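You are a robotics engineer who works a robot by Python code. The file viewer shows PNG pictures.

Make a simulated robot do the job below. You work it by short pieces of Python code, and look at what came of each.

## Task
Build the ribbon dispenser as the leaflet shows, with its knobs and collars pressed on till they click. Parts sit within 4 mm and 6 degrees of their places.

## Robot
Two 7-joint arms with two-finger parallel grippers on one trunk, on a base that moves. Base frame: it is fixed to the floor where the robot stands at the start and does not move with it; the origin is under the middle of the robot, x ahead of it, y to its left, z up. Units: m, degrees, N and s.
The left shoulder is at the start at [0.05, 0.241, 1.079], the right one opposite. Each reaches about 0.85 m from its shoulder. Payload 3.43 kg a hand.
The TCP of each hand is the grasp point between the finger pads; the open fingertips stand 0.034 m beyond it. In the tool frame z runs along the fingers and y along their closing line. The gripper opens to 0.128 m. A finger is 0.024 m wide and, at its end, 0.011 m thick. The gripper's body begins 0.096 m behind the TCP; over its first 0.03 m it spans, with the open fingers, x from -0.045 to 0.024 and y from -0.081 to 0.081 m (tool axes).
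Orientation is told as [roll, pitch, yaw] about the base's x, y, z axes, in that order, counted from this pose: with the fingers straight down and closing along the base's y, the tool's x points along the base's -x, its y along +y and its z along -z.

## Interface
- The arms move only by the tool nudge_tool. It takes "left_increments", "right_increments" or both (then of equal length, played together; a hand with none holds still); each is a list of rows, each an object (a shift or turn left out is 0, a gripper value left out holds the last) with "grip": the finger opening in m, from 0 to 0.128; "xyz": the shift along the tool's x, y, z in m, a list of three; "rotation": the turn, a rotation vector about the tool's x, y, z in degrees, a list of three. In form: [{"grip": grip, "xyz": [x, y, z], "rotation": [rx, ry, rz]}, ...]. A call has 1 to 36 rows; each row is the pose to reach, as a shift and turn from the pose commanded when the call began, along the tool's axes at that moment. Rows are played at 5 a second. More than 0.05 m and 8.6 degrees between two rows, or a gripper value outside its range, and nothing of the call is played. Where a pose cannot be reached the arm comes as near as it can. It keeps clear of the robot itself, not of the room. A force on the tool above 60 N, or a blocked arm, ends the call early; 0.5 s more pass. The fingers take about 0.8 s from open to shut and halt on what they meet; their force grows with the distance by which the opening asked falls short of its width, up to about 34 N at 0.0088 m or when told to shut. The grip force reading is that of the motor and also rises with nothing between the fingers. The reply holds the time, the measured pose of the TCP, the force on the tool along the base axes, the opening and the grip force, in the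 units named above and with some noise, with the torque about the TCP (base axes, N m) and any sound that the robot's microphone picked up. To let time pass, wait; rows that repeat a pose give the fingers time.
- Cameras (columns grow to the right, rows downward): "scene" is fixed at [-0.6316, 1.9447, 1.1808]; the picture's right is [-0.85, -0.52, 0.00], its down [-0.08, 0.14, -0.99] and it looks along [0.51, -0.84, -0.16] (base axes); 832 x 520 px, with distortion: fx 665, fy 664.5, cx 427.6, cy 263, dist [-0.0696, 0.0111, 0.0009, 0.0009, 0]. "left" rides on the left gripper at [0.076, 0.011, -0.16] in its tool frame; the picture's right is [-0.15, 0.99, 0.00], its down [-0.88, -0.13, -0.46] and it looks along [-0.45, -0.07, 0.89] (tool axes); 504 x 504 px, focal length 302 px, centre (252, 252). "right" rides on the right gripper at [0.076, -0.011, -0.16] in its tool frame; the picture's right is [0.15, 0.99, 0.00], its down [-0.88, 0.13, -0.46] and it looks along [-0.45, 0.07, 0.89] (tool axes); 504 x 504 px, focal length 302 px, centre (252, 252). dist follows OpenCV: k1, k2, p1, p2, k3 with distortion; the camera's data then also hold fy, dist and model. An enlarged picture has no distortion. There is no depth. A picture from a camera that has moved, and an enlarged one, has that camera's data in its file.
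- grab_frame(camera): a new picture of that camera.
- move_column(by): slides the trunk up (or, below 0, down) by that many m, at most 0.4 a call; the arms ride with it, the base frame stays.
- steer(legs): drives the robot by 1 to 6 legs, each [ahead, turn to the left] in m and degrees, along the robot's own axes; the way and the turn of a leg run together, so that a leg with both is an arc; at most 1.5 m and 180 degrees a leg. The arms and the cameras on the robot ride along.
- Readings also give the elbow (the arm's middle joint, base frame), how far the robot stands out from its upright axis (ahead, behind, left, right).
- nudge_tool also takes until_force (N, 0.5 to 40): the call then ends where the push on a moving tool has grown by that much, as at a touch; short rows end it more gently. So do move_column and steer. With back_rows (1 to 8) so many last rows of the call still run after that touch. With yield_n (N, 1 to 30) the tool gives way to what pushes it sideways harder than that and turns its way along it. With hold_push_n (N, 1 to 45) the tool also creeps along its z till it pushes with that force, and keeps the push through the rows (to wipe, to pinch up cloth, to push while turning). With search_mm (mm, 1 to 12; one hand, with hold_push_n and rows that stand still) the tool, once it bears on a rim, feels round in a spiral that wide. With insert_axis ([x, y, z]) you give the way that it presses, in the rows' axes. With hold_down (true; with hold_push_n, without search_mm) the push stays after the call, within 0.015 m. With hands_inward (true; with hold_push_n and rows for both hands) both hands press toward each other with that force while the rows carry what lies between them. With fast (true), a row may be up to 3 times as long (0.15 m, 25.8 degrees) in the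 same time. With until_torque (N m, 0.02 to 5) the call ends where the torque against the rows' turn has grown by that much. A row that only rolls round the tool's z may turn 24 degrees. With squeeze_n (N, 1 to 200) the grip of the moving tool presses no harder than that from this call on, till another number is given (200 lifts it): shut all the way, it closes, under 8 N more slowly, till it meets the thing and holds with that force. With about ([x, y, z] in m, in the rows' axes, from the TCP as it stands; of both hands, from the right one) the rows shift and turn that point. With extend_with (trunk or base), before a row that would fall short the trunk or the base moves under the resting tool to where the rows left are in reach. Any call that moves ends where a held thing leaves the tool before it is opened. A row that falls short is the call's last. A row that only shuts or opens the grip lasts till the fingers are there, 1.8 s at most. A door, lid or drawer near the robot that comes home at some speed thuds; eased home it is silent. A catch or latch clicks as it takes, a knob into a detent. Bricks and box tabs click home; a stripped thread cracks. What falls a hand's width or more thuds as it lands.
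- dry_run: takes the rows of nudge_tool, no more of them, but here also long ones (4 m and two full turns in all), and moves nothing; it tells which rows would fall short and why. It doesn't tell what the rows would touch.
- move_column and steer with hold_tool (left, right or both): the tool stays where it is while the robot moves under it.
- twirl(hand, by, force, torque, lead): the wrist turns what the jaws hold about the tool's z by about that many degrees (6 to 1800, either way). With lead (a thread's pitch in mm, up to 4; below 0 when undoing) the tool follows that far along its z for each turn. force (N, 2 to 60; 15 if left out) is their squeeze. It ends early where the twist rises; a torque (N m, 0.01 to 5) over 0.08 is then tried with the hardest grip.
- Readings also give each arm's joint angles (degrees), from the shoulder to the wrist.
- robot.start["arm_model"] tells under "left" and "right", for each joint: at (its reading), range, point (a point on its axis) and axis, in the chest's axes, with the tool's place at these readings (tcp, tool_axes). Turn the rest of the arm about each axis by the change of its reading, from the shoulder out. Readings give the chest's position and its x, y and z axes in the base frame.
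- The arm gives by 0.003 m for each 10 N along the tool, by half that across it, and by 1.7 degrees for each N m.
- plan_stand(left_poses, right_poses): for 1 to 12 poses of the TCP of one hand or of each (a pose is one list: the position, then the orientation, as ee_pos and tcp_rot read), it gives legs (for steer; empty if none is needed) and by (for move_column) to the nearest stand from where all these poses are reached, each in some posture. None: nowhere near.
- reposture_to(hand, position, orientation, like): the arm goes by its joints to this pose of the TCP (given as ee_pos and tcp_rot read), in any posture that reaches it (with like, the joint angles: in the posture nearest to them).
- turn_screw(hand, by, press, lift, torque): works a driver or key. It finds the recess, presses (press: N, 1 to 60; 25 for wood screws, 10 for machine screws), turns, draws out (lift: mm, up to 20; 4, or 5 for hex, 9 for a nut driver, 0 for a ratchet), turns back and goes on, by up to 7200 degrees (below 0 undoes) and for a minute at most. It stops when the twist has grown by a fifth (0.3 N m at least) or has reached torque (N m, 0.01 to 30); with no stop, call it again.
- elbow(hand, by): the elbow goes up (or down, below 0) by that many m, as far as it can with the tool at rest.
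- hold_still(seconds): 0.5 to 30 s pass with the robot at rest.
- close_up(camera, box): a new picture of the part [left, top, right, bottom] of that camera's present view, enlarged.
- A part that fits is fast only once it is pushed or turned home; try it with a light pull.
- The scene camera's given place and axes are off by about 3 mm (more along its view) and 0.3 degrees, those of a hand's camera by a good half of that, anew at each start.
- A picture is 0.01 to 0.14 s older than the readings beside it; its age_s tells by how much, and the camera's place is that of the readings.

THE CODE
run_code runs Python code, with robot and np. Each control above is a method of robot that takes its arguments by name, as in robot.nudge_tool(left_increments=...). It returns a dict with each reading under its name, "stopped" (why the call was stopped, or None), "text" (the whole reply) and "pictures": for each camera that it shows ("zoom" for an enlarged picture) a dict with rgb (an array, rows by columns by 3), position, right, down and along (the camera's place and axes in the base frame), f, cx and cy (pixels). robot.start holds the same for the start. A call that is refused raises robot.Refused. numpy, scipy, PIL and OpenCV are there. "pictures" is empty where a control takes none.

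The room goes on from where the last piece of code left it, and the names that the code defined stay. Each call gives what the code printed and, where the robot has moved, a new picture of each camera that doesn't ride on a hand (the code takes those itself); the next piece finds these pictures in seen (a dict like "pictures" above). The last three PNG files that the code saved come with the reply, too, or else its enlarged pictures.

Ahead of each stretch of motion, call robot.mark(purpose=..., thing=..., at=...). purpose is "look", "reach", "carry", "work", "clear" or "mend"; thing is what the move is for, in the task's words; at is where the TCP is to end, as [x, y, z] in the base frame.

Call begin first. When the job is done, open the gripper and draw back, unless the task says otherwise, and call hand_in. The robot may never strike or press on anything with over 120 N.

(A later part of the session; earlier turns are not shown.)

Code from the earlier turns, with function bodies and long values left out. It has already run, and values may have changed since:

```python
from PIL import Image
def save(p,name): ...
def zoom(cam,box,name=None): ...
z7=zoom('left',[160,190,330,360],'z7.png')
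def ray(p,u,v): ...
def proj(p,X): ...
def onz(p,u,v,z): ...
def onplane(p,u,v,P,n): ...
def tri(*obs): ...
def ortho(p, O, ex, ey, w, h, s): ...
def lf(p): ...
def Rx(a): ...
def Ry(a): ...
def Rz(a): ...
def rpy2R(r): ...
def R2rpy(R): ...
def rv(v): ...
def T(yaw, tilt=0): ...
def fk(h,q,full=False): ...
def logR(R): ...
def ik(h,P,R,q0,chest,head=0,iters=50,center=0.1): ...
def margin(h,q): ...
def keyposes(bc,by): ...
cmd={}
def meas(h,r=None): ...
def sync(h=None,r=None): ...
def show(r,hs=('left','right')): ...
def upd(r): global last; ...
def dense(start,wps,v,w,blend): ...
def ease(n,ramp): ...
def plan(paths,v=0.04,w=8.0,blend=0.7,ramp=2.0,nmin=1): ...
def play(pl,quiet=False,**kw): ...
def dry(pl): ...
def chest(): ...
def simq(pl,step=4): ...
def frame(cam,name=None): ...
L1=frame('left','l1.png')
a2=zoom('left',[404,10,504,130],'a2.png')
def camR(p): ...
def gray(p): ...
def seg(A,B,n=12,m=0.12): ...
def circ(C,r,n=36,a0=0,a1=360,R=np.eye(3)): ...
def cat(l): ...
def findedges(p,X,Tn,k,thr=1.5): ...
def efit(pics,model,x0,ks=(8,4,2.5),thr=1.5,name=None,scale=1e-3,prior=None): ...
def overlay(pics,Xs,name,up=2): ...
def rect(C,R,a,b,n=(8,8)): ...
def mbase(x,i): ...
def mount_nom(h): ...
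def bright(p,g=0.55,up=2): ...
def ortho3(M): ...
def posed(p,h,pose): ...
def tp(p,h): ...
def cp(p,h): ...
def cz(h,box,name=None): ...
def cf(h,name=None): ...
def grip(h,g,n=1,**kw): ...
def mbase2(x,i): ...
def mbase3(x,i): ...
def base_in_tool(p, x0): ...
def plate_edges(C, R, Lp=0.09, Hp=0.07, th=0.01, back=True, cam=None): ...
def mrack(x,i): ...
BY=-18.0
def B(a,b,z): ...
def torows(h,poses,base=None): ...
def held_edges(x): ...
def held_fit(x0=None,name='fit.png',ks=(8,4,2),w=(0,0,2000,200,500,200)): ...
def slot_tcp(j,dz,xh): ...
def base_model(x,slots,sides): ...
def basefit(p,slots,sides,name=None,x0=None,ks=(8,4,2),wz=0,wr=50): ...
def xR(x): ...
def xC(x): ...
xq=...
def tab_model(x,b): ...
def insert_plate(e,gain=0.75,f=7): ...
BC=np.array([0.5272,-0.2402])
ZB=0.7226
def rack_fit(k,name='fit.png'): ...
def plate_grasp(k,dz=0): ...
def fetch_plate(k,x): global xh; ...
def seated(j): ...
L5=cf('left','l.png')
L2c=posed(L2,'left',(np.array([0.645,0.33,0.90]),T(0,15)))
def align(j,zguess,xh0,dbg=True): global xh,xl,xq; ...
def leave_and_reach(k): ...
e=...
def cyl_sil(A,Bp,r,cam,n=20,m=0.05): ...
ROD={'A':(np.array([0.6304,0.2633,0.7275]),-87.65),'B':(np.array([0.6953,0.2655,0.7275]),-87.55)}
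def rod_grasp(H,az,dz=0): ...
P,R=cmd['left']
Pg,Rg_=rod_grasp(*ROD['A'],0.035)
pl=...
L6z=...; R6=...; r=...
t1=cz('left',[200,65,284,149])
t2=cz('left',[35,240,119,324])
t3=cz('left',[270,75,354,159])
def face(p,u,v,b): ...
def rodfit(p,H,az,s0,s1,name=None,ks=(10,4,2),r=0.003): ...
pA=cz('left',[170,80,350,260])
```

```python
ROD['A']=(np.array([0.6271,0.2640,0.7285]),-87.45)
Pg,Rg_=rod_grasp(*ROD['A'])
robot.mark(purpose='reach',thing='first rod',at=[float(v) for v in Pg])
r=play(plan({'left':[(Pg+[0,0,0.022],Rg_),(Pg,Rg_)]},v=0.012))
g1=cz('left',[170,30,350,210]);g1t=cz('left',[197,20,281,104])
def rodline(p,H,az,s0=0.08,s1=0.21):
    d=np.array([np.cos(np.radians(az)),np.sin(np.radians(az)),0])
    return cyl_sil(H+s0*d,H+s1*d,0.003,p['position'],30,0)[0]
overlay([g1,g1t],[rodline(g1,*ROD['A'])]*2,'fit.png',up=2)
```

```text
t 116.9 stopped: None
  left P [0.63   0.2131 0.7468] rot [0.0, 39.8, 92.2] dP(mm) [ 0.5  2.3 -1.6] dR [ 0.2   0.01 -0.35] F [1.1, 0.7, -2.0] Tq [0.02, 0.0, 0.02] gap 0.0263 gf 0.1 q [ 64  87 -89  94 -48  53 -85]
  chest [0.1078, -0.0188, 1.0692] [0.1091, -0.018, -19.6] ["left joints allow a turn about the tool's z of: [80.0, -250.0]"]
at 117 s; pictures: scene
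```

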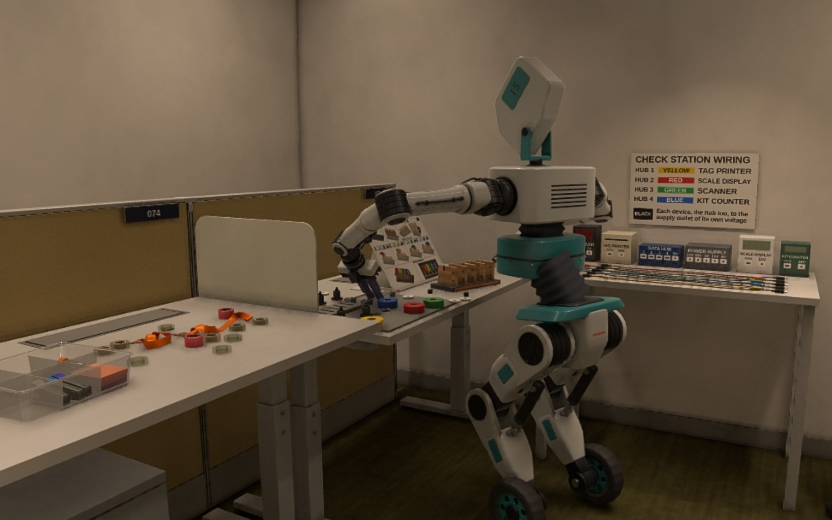

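View /workdir/runs/start0/fit.png

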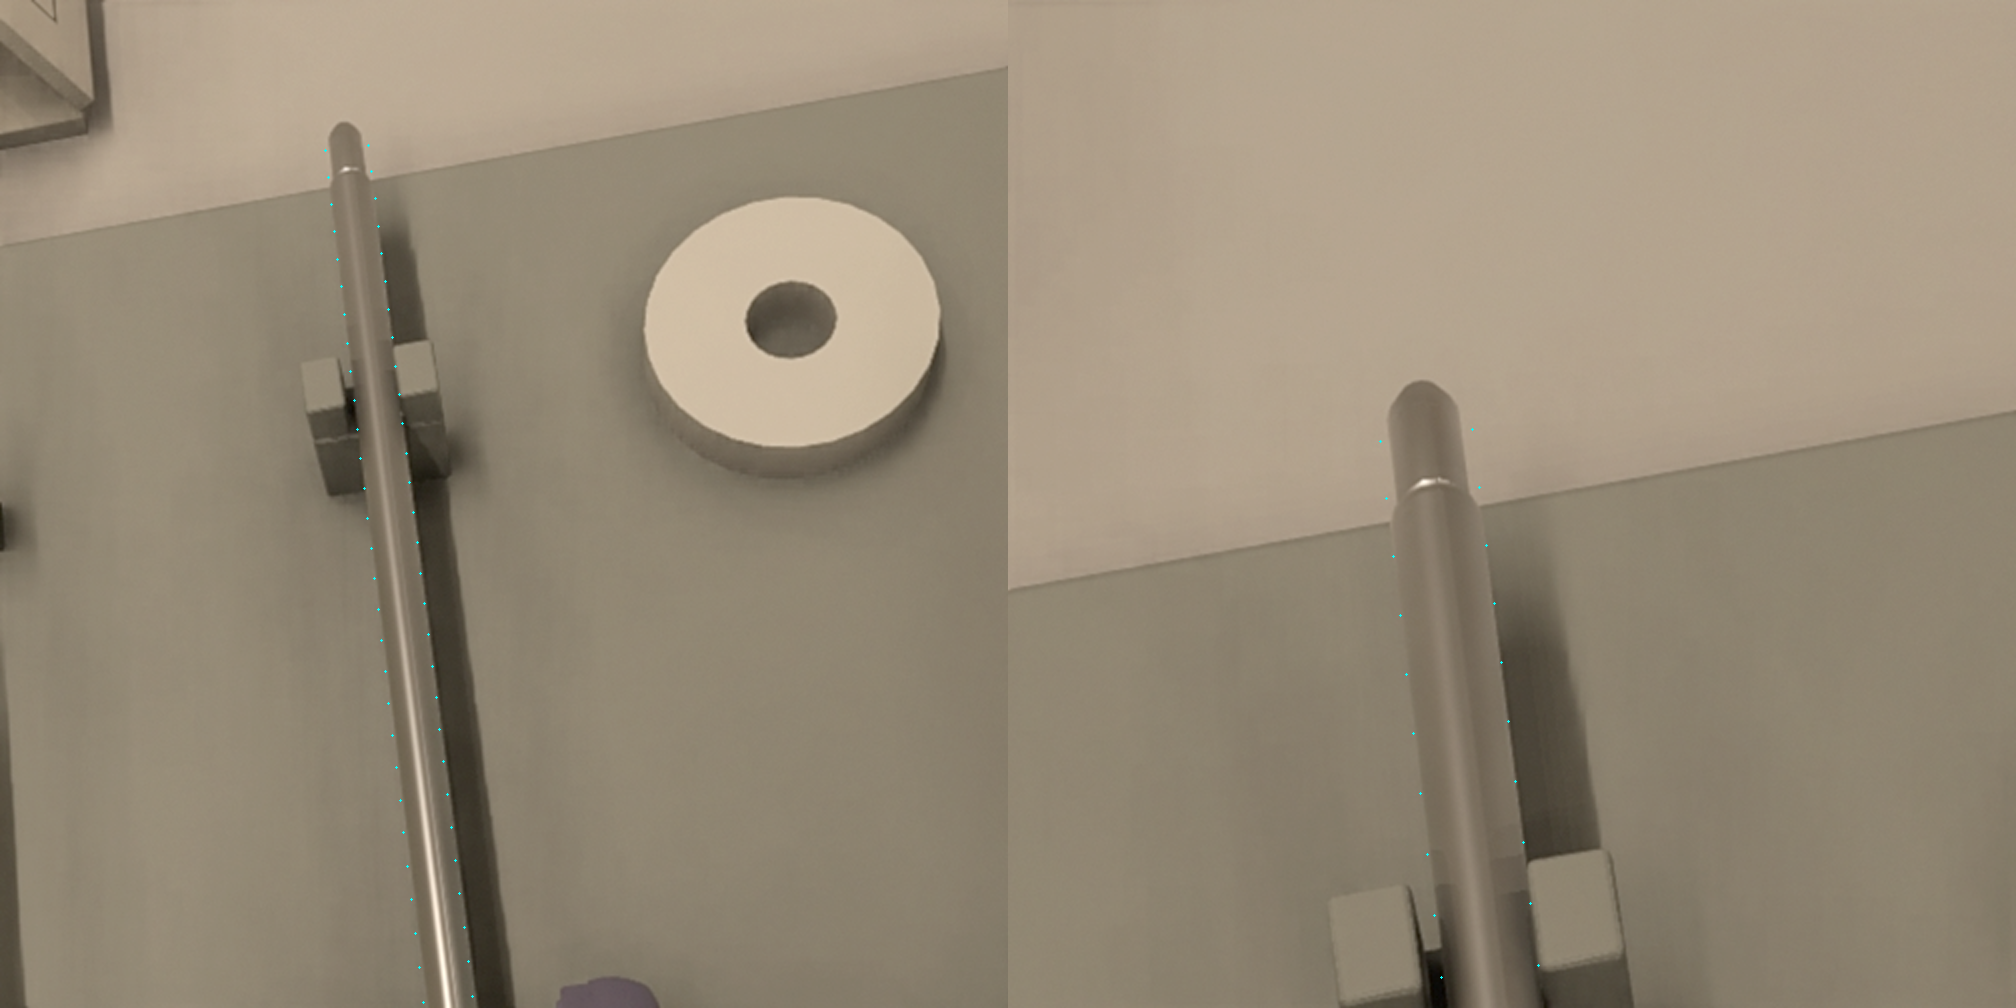

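```python
r=grip('left',0.0)
g2t=cz('left',[197,20,281,104],'t.png')
print('tip',tri((t1,245,122),(g1t,207,190)),'step',tri((t1,248,168),(g1t,213,241)))
print('collar',tri((t3,1252-1008,250),(g1,395.5,159.5)))
print('tip on z',onz(g1t,207,190,0.7295))
```

```text
t 117.7 stopped: None
  left P [0.6302 0.213  0.7468] rot [0.0, 39.9, 92.8] dP(mm) [ 0.7  2.2 -1.6] dR [0.1  0.   0.25] F [-0.4, 0.2, 1.0] Tq [-0.03, 0.02, -0.02] gap 0.0054 gf 34.3 q [ 64  87 -89  94 -49  52 -84]
  chest [0.1078, -0.0188, 1.0692] [0.1091, -0.018, -19.6] ["left joints allow a turn about the tool's z of: [80.0, -250.0]"]
tip (array([0.6362, 0.0517, 0.7302]), [0.1, 0.1]) step (array([0.6361, 0.0586, 0.7291]), [0.1, 0.1])
collar (array([0.5786, 0.0858, 0.7227]), [0.0, 0.0])
tip on z [0.6363 0.051  0.7295]
at 118 s; pictures: scene, t.png
```

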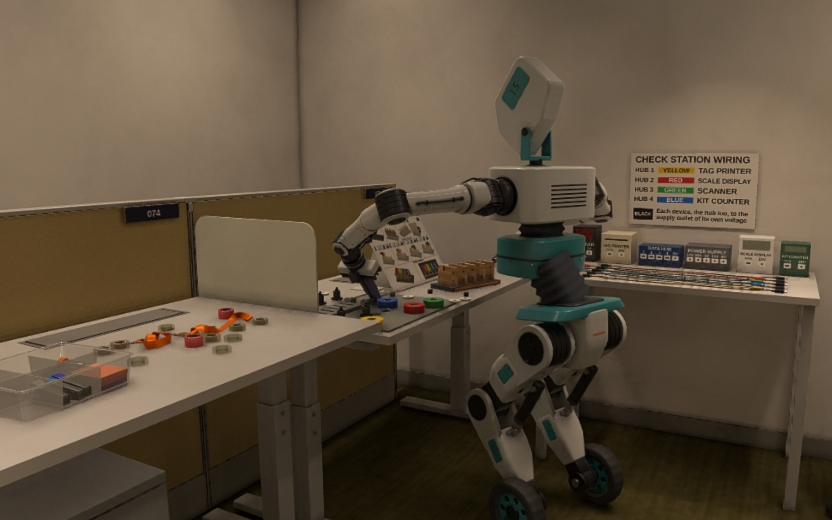

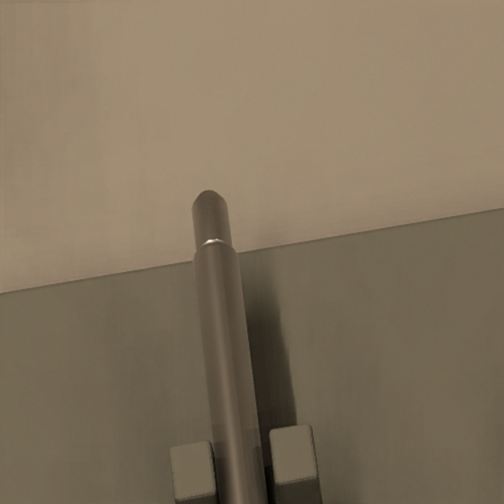

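```python
P,R=cmd['left'];tipT=R.T@(np.array([0.6362,0.051,0.728])-P);print(tipT)
RR=T(BY+90,-40)
def rod_pose(tip): return np.array(tip)-RR@tipT,RR
Pt,Rt=rod_pose(B(-0.039,0.109,ZB+0.020))
robot.mark(purpose='carry',thing='first rod',at=[float(v) for v in Pt])
db=Rz(BY)[:,1];da=Rz(BY)[:,0]
r=play(plan({'left':[(P+[0,0,0.022],R,None,0.012),(P+[-0.005,-0.02,0.04],R,None,0.02),(Pt+db*0.04+[0,0,0.012],Rt,None,0.03),(Pt+db*0.015,Rt,None,0.015),(Pt,Rt,None,0.008)]}))
g3t=cz('left',[197,20,281,104]);g3=cz('left',[150,0,330,180])
Image.fromarray(np.hstack([bright(g3t,0.7,1),bright(g3,0.7,1)])).save('t.png')
S_=robot.start['pictures']['scene']
u,v=proj(S_,B(-0.039,0.105,ZB+0.03));print(u,v)
s6=zoom('scene',[int(u-24),int(v-15),int(u+24),int(v+15)],'s.png')
```

```text
[0.1094 0.0004 0.1184]
t 120.8 stopped: None
  left P [0.5742 0.0278 0.7631] rot [0.1, 39.8, 72.2] dP(mm) [0.6 0.3 0.1] dR [0.21 0.01 0.14] F [0.2, 0.3, 0.2] Tq [0.02, 0.0, 0.0] gap 0.0054 gf 34.3 q [ 73  67 -92 105 -64  52 -66]
  chest [0.1079, -0.0188, 1.0693] [0.1091, -0.018, -19.6] ["left joints allow a turn about the tool's z of: [110.0, -260.0]"]
453.197666031531 275.8801766602697
at 121 s; pictures: scene, t.png, s.png
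```

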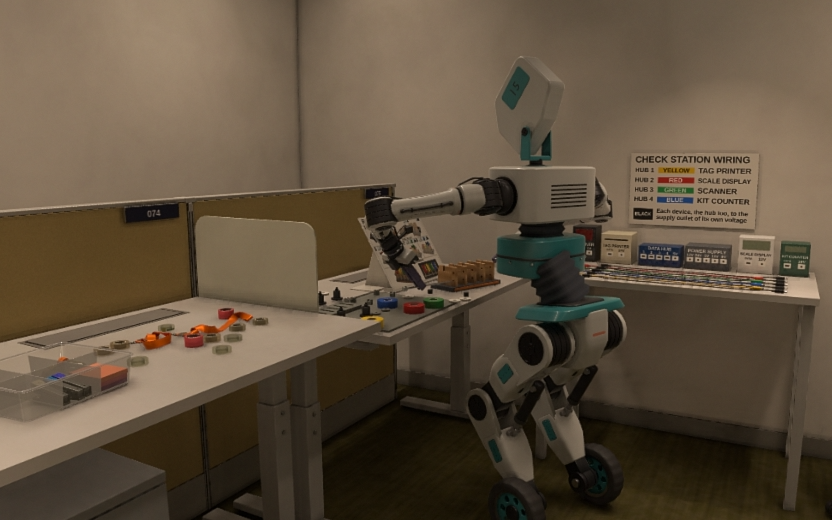

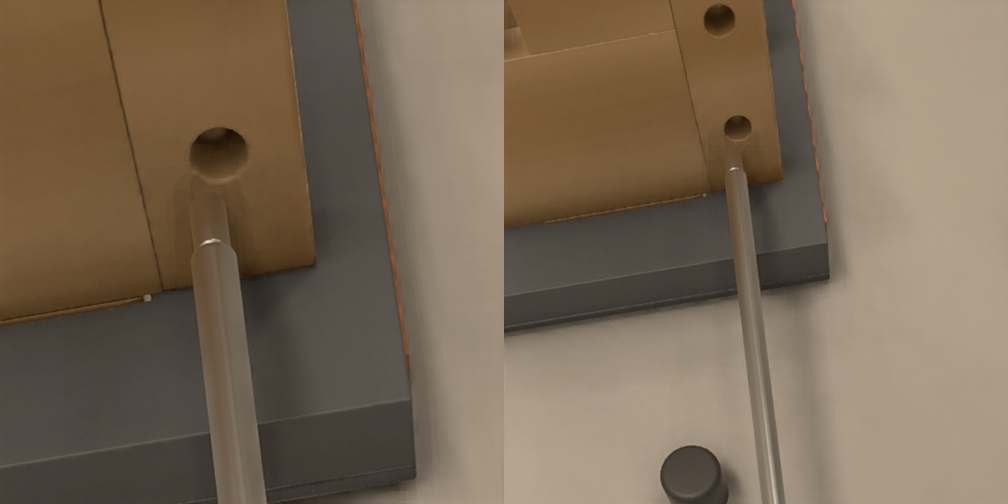

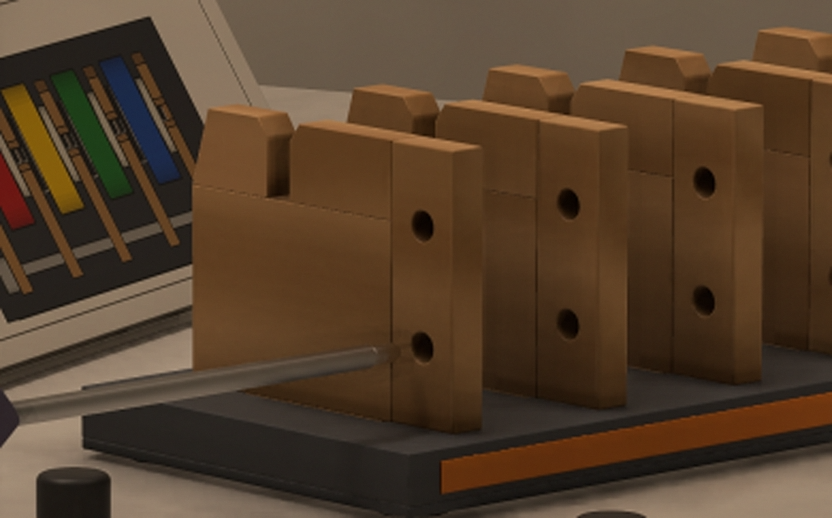

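```python
def toB(X): return np.r_[Rz(-BY)[:2,:2]@(np.array(X)[:2]-BC),X[2]-ZB]*1000
print('hole on face',toB(onplane(g3t,219,155,B(0,0.101,0),db)),'at z20',toB(onz(g3t,219,155,ZB+0.02)))
print('upper hole',toB(onplane(g3,719-504,20,B(0,0.101,0),db)))
print('plate corner',toB(onz(g3t,315,265,ZB)),'base corner',toB(onz(g3t,410,400,ZB)),toB(onz(g3,0,295,ZB)),toB(onz(g3,826-504,242,ZB)),'front edge',toB(onz(g3t,353,0,ZB)))
zr=ZB+0.0198
print('rod',toB(onz(g3t,215,260,zr)),toB(onz(g3t,238,503,zr)),toB(onz(g3,770-504,503,zr)),toB(onz(g3t,207,190,zr+0.0015)))
print('knob2 top',onz(g3,690-504,474,0.7185))
```

```text
hole on face [-40.8104 101.      18.8729] at z20 [-40.8632 102.2346  20.    ]
upper hole [-40.8369 101.      49.0489]
plate corner [-51.4633 101.8519   0.    ] base corner [-61.8816 126.4105   0.    ] [ 36.1419 125.6959   0.    ] [-61.6391 126.1352   0.    ] front edge [-62.0333  57.3281   0.    ]
rod [-38.7238 118.1326  19.8   ] [-38.0084 154.4065  19.8   ] [-37.5988 215.9793  19.8   ] [-38.8491 108.7506  21.3   ]
knob2 top [ 0.5727 -0.0537  0.7185]
at 121 s; pictures: none, as the robot has not moved
```

```python
P,R=cmd['left'];tip=P+R@tipT
Rn=rv([0,0,0.4])@rv(-0.35*da)@R
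print('rod dir',Rn@R.T@(-db))
tip1=tip-0.0019*da+[0,0,0.0006]
dirn=Rz(-0.2)@(-db)
def rod_rows(tip1,Rn,dirn,ss): return [(tip1+dirn*s-Rn@tipT,Rn,None) for s in ss]
robot.mark(purpose='work',thing='first rod',at=[float(v) for v in tip1+dirn*0.127-Rn@tipT])
ss=[0.001,0.003,0.006,0.009,0.012]+list(np.linspace(0.017,0.127,23))
r=play({'left':rod_rows(tip1,Rn,dirn,ss)},until_force=3.5)
g3=cz('left',[150,30,380,260],'t.png')
s6=zoom('scene',[432,258,492,296],'s.png')
```

```text
rod dir [-0.3024 -0.9532  0.0061]
t 126.8 stopped: None
  left P [ 0.5315 -0.0902  0.7626] rot [0.0, 40.3, 72.4] dP(mm) [ 0.4  1.9 -0. ] dR [ 0.05 -0.02 -0.  ] F [-0.2, -1.1, -0.6] Tq [-0.02, 0.0, -0.02] gap 0.0054 gf 34.2 q [ 76  51 -96 109 -78  43 -42]
  chest [0.1092, -0.0185, 1.0677] [0.1091, -0.018, -19.6] ["left joints allow a turn about the tool's z of: [130.0, -260.0]"]
at 127 s; pictures: scene, t.png, s.png
```

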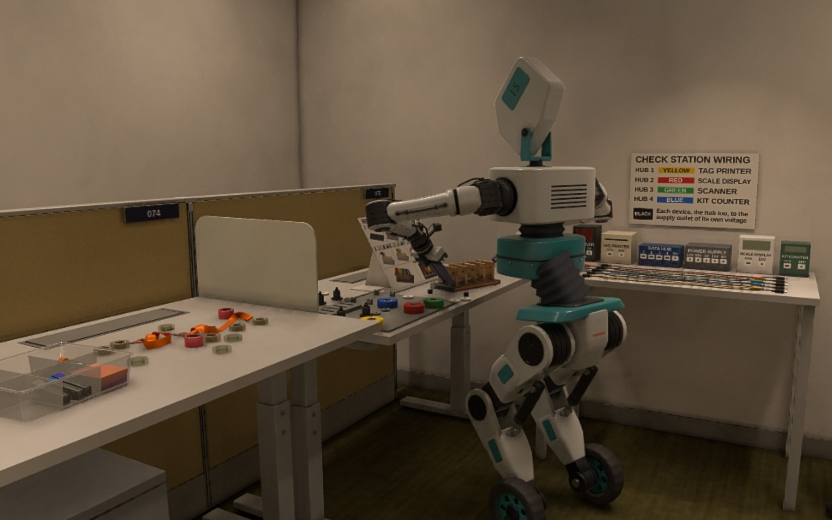

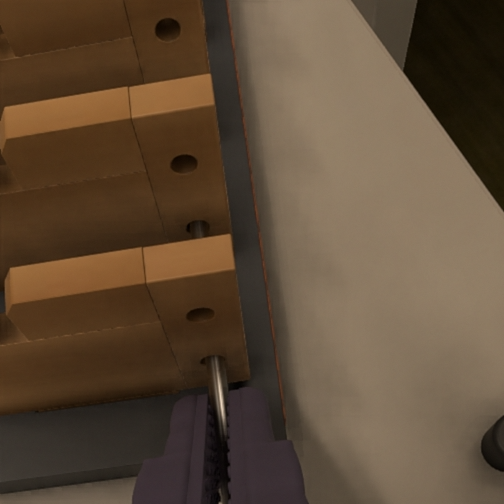

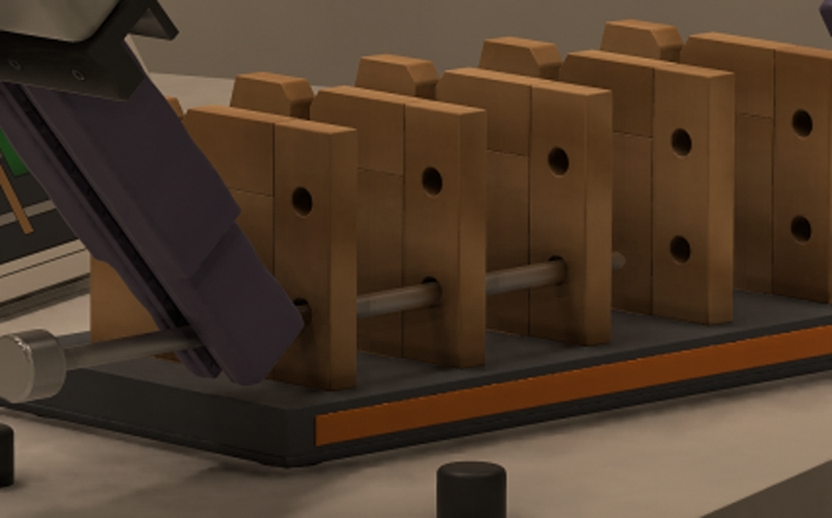

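```python
def behind_head():
    P,R=cmd['left']
    robot.mark(purpose='reach',thing='rod head',at=[float(v) for v in P-dirn*0.106])
    grip('left',0.032,quiet=True)
    r=play(plan({'left':[(P-dirn*0.106,R)]},v=0.025))
    return cz('left',[170,130,330,290],'t.png')
g4=behind_head()
u,v=proj(g4,B(-0.0405,0.207,ZB+0.02+0.0085));print('expected top of head end',u,v)
s6=zoom('scene',[415,258,490,305],'s.png')
```

```text
t 129.4 stopped: None
  left P [0.5653 0.0113 0.7622] rot [0.0, 40.3, 72.4] dP(mm) [ 1.1  2.7 -0.4] dR [ 0.05 -0.02 -0.  ] F [0.8, 0.2, 0.3] Tq [0.0, -0.02, 0.02] gap 0.032 gf 0.0 q [ 72  66 -91 107 -66  51 -63]
  chest [0.1092, -0.0184, 1.0677] [0.1091, -0.018, -19.6] ["left joints allow a turn about the tool's z of: [110.0, -260.0]"]
expected top of head end 237.90402040645338 189.55777620847144
at 129 s; pictures: scene, t.png, s.png
```

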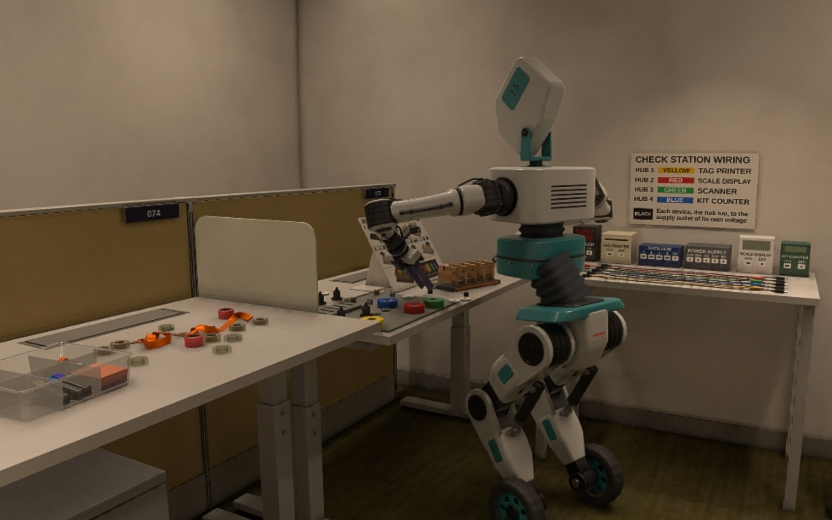

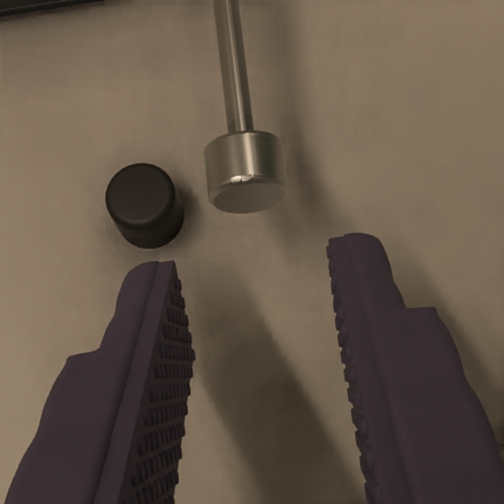

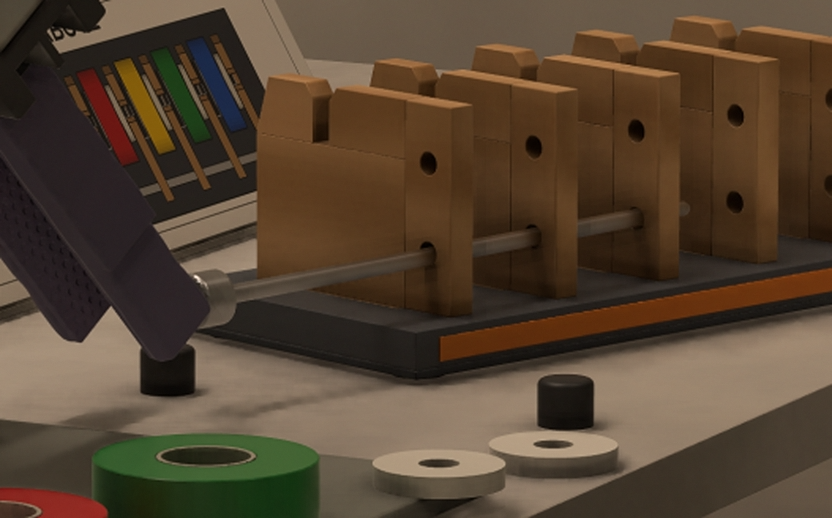

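```python
def push_rod(dist=0.108):
    P,R=cmd['left']
    robot.mark(purpose='work',thing='rod',at=[float(v) for v in P+dirn*(dist-0.003)])
    grip('left',0.0,quiet=True)
    ss=list(np.linspace(0.005,dist-0.012,20))+list(np.linspace(dist-0.009,dist,5))
    r=play({'left':[(P+dirn*s-[0,0,0.001*min(1,s/0.005)],R,None) for s in ss]},until_force=4)
    print('TCP in base frame',toB(meas('left')[0]))
    return r
r=push_rod()
g4=cz('left',[170,130,330,290],'t.png')
s6=zoom('scene',[432,255,502,299],'s.png')
R7=cz('right',[190,70,274,154],'r.png')
```

```text
t 135.9 stopped: stopped in row 25 (left hand): the force on the tool changed by as much as was asked; the commanded pose now lies on the row's line, as far along as the tool got
  left P [ 0.5319 -0.0906  0.7598] rot [0.0, 40.3, 72.4] dP(mm) [0. 0. 0.] dR [0. 0. 0.] F [0.1, 1.0, 0.9] Tq [0.05, -0.02, -0.01] gap 0.0003 gf 25.8 q [ 74  51 -95 108 -79  44 -42]
  chest [0.1087, -0.0191, 1.0699] [0.1091, -0.018, -19.6] ["left joints allow a turn about the tool's z of: [130.0, -260.0]", "stopped in row 25 (left hand): the force on the tool changed by as much as was asked; the commanded pose now lies on the row's line, as far along as the tool got"]
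TCP in base frame [-41.759  143.7304  37.2   ]
at 136 s; pictures: scene, t.png, s.png, r.png
```

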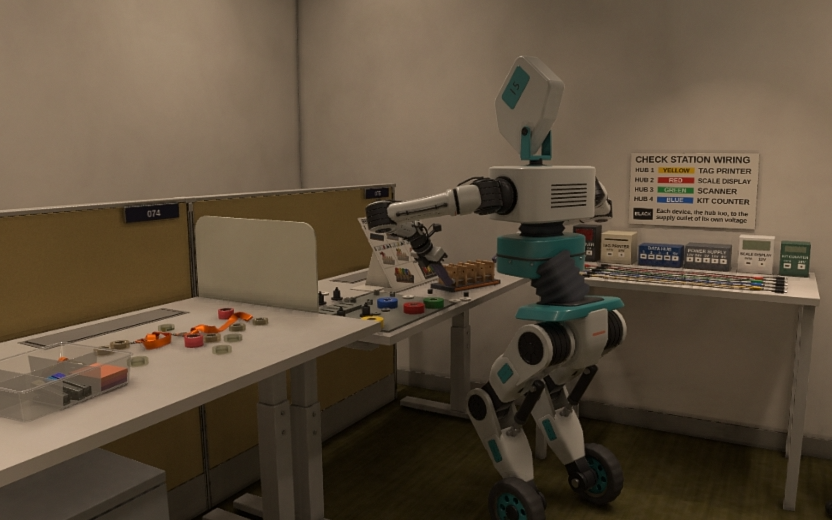

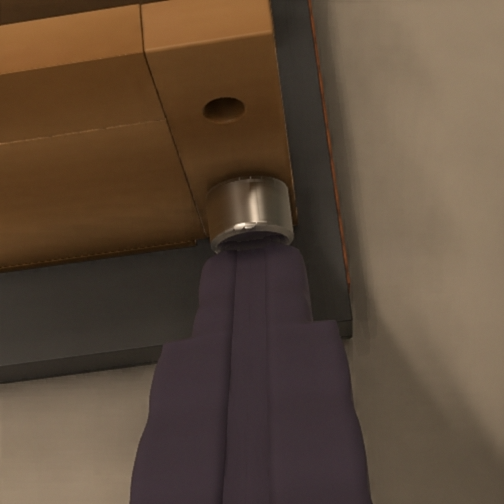

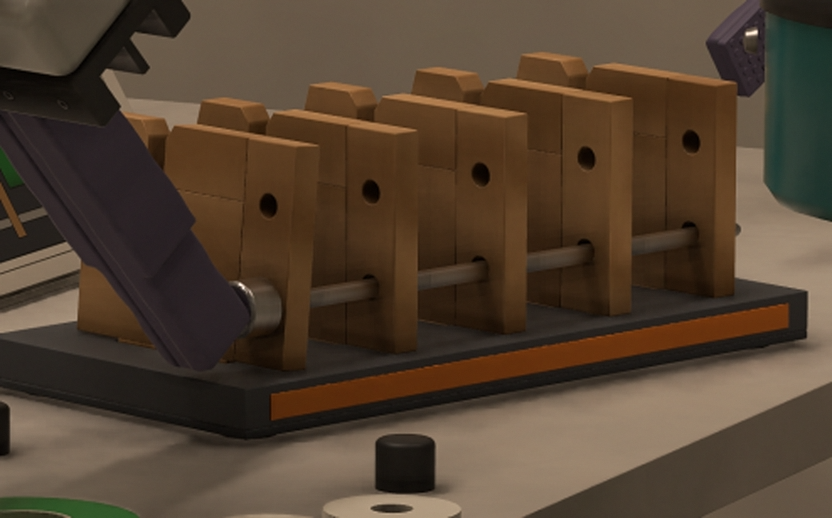

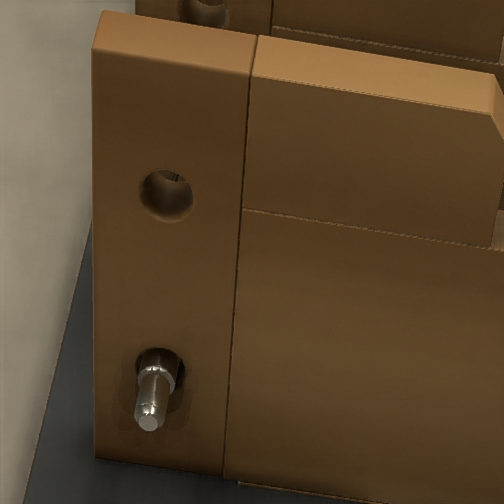

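```python
ROD['B']=(np.array([0.6922,0.2665,0.7285]),-87.45)
P,R=cmd['left'];Pg,Rg_=rod_grasp(*ROD['B'],0.03)
robot.mark(purpose='reach',thing='second rod',at=[float(v) for v in rod_grasp(*ROD['B'])[0]])
r=play(plan({'left':[(P+db*0.012+[0,0,0.004],R,None,0.01),(P+db*0.05+[0,0,0.035],R,0.026,0.03),(Pg+[-0.008,-0.02,0.018],Rg_),(Pg,Rg_,None,0.02)]}))
g1=cz('left',[150,30,380,260])
overlay([g1],[rodline(g1,*ROD['B'])],'fit.png',up=2)
s6=zoom('scene',[432,255,502,299],'s.png')
```

```text
t 139.0 stopped: None
  left P [0.6935 0.2142 0.7803] rot [0.3, 40.1, 92.8] dP(mm) [-1.1  0.9  1.9] dR [-0.11  0.22  0.06] F [-0.6, -0.1, -0.3] Tq [0.0, 0.01, -0.03] gap 0.0261 gf 0.0 q [ 71  79 -88  79 -49  63 -83]
  chest [0.1076, -0.0189, 1.0707] [0.1091, -0.018, -19.6] ["left joints allow a turn about the tool's z of: [90.0, -260.0]"]
at 139 s; pictures: scene, fit.png, s.png
```

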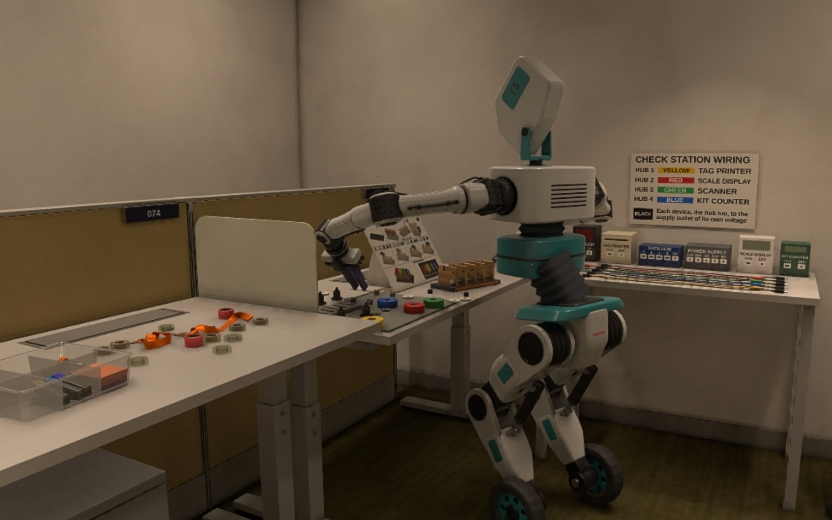

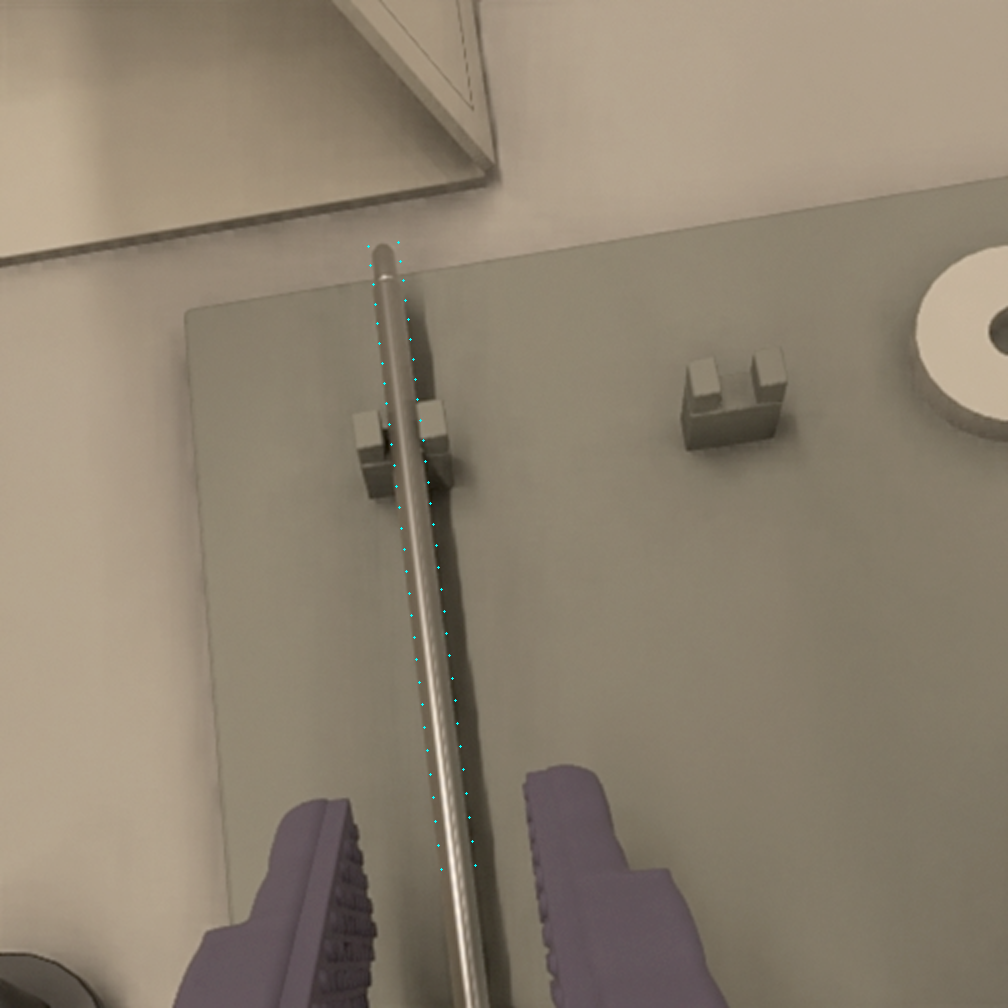

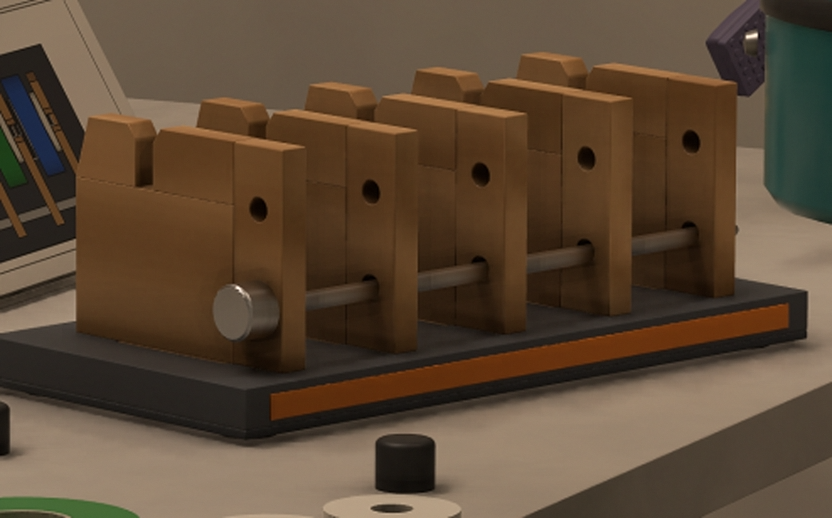

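```python
Pg,Rg_=rod_grasp(*ROD['B'])
r=play(plan({'left':[(Pg,Rg_)]},v=0.012),quiet=True)
gb0=cz('left',[197,20,281,104])
r=grip('left',0.0)
gb1=cz('left',[197,20,281,104])
Image.fromarray(np.hstack([bright(gb0,0.7,1),bright(gb1,0.7,1),bright(g2t,0.7,1)])).save('t.png')
```

```text
t 141.1 stopped: None
  left P [0.6939 0.2133 0.7501] rot [0.3, 40.0, 92.7] dP(mm) [-0.7  0.   1.7] dR [-0.01  0.23 -0.04] F [-0.2, 0.5, 0.1] Tq [-0.02, -0.01, 0.02] gap 0.0051 gf 34.2 q [ 68  77 -88  77 -47  60 -87]
  chest [0.1076, -0.0189, 1.0707] [0.1091, -0.018, -19.6] ["left joints allow a turn about the tool's z of: [80.0, -260.0]"]
at 141 s; pictures: scene, t.png
```

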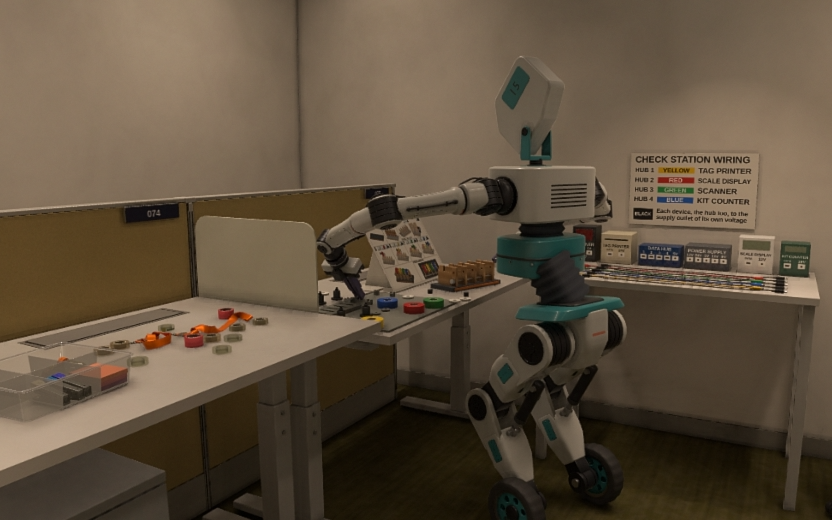

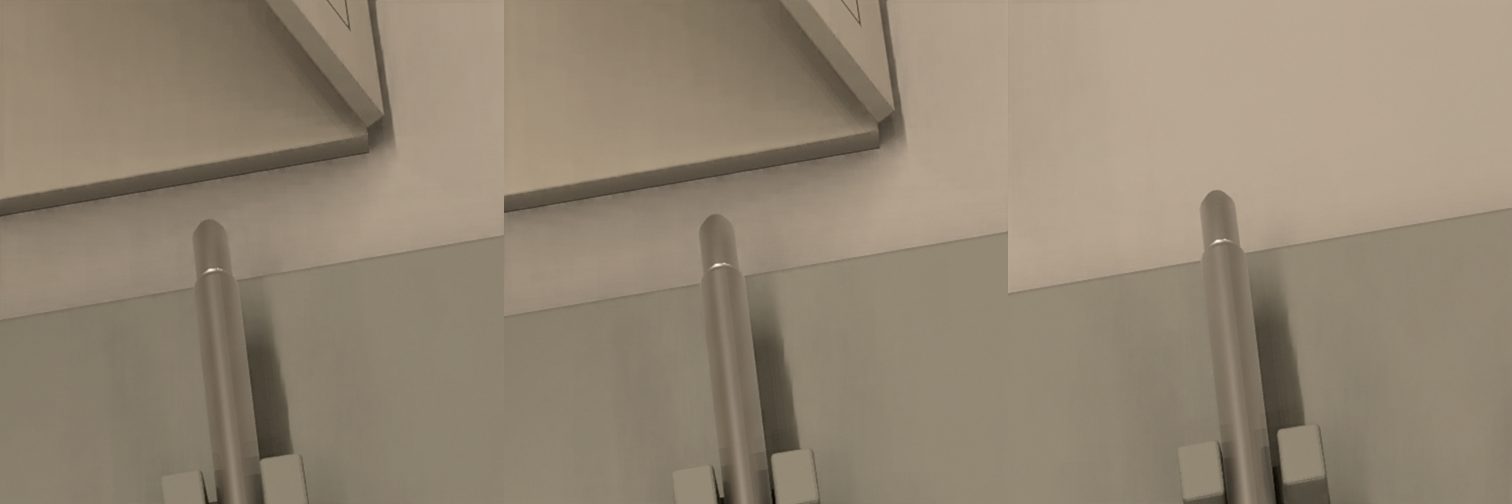

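```python
P,R=cmd['left'];RR=Rn
Pt,Rt=rod_pose(B(-0.0405,0.109,ZB+0.0508))
robot.mark(purpose='carry',thing='second rod',at=[float(v) for v in Pt])
r=play(plan({'left':[(P+[0,0,0.022],R,None,0.012),(P+[-0.035,-0.008,0.048],R,None,0.02),(Pt+db*0.05+[0,0,0.003],Rt,None,0.03),(Pt+db*0.015,Rt,None,0.015),(Pt,Rt,None,0.008)]}))
g3t=cz('left',[197,20,281,104]);g3=cz('left',[150,0,330,180])
Image.fromarray(np.hstack([bright(g3t,0.7,1),bright(g3,0.7,1)])).save('t.png')
s6=zoom('scene',[429,256,477,286],'s.png')
```

```text
t 144.6 stopped: None
  left P [0.5703 0.0296 0.7932] rot [0.3, 40.5, 72.6] dP(mm) [-0.8  1.2  0.4] dR [-0.07  0.26  0.01] F [0.1, -0.7, -0.9] Tq [-0.04, 0.0, -0.01] gap 0.0051 gf 34.1 q [ 75  70 -90 108 -63  55 -64]
  chest [0.1089, -0.0186, 1.0684] [0.1091, -0.018, -19.6] ["left joints allow a turn about the tool's z of: [110.0, -240.0]"]
at 145 s; pictures: scene, t.png, s.png
```

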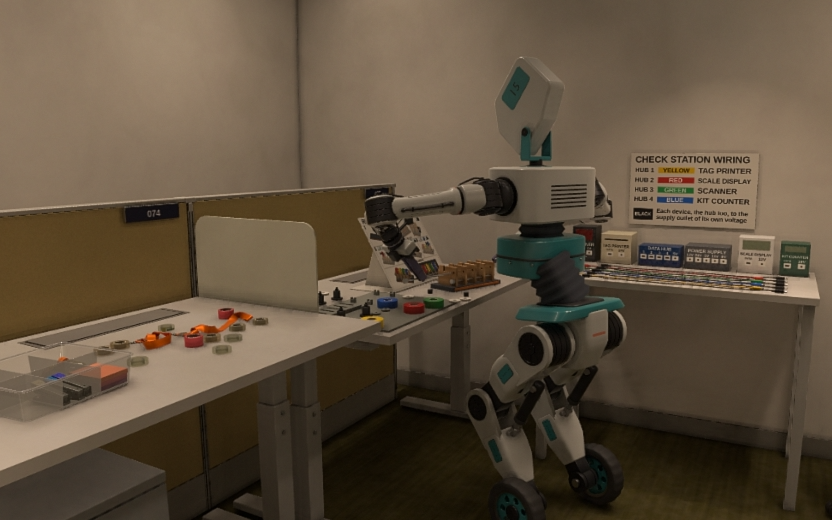

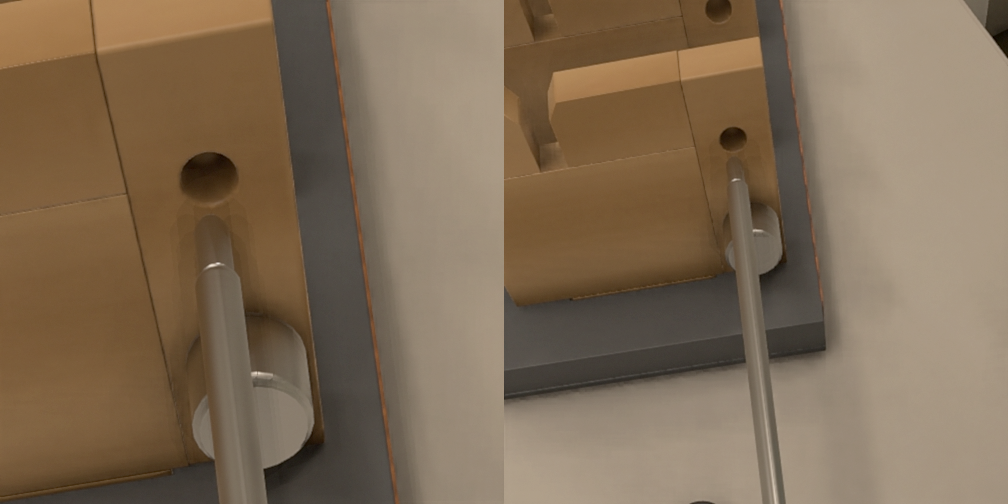

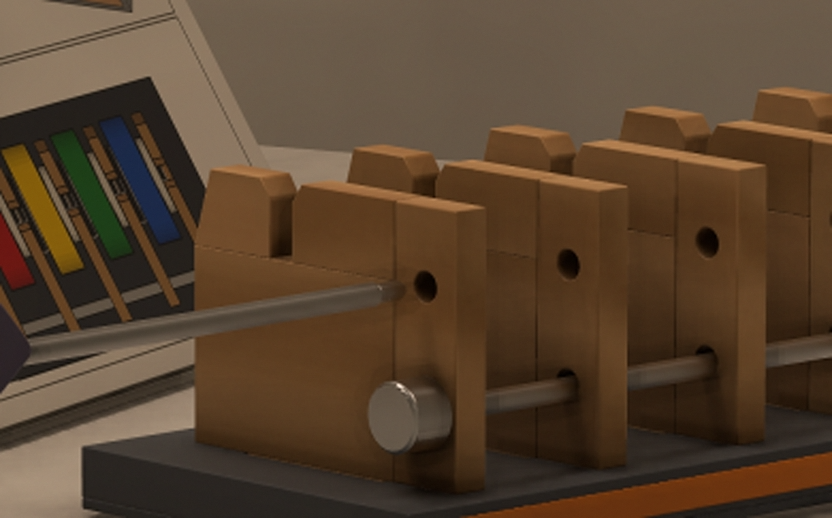

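```python
P,R=cmd['left'];tip1=P+R@tipT-0.0003*da-[0,0,0.0002]
robot.mark(purpose='work',thing='second rod',at=[float(v) for v in tip1+dirn*0.127-R@tipT])
r=play({'left':rod_rows(tip1,R,dirn,[0.002,0.005,0.009,0.013]+list(np.linspace(0.018,0.127,23)))},until_force=3.5)
s6=zoom('scene',[432,255,502,299],'s.png')
if not r['stopped']:
    g4=behind_head()
    s6=zoom('scene',[415,252,490,299],'s2.png')
```

```text
t 150.4 stopped: None
  left P [ 0.5307 -0.0904  0.7936] rot [0.4, 40.6, 72.6] dP(mm) [-0.5  1.8  1. ] dR [-0.15  0.37 -0.06] F [-0.6, 0.6, -0.4] Tq [0.0, -0.02, 0.04] gap 0.0051 gf 34.1 q [ 77  52 -93 111 -77  47 -40]
  chest [0.1084, -0.0184, 1.0716] [0.1091, -0.018, -19.6] ["left joints allow a turn about the tool's z of: [130.0, -250.0]"]
t 152.9 stopped: None
  left P [0.5643 0.0093 0.7932] rot [-0.2, 40.3, 72.4] dP(mm) [0.  0.8 0.6] dR [ 0.   -0.16  0.13] F [0.6, 0.3, 0.0] Tq [0.0, -0.02, -0.02] gap 0.0318 gf 0.1 q [ 74  67 -88 109 -66  54 -59]
  chest [0.1084, -0.0183, 1.0715] [0.1091, -0.018, -19.6] ["left joints allow a turn about the tool's z of: [110.0, -250.0]"]
at 153 s; pictures: scene, s.png, t.png, s2.png
```

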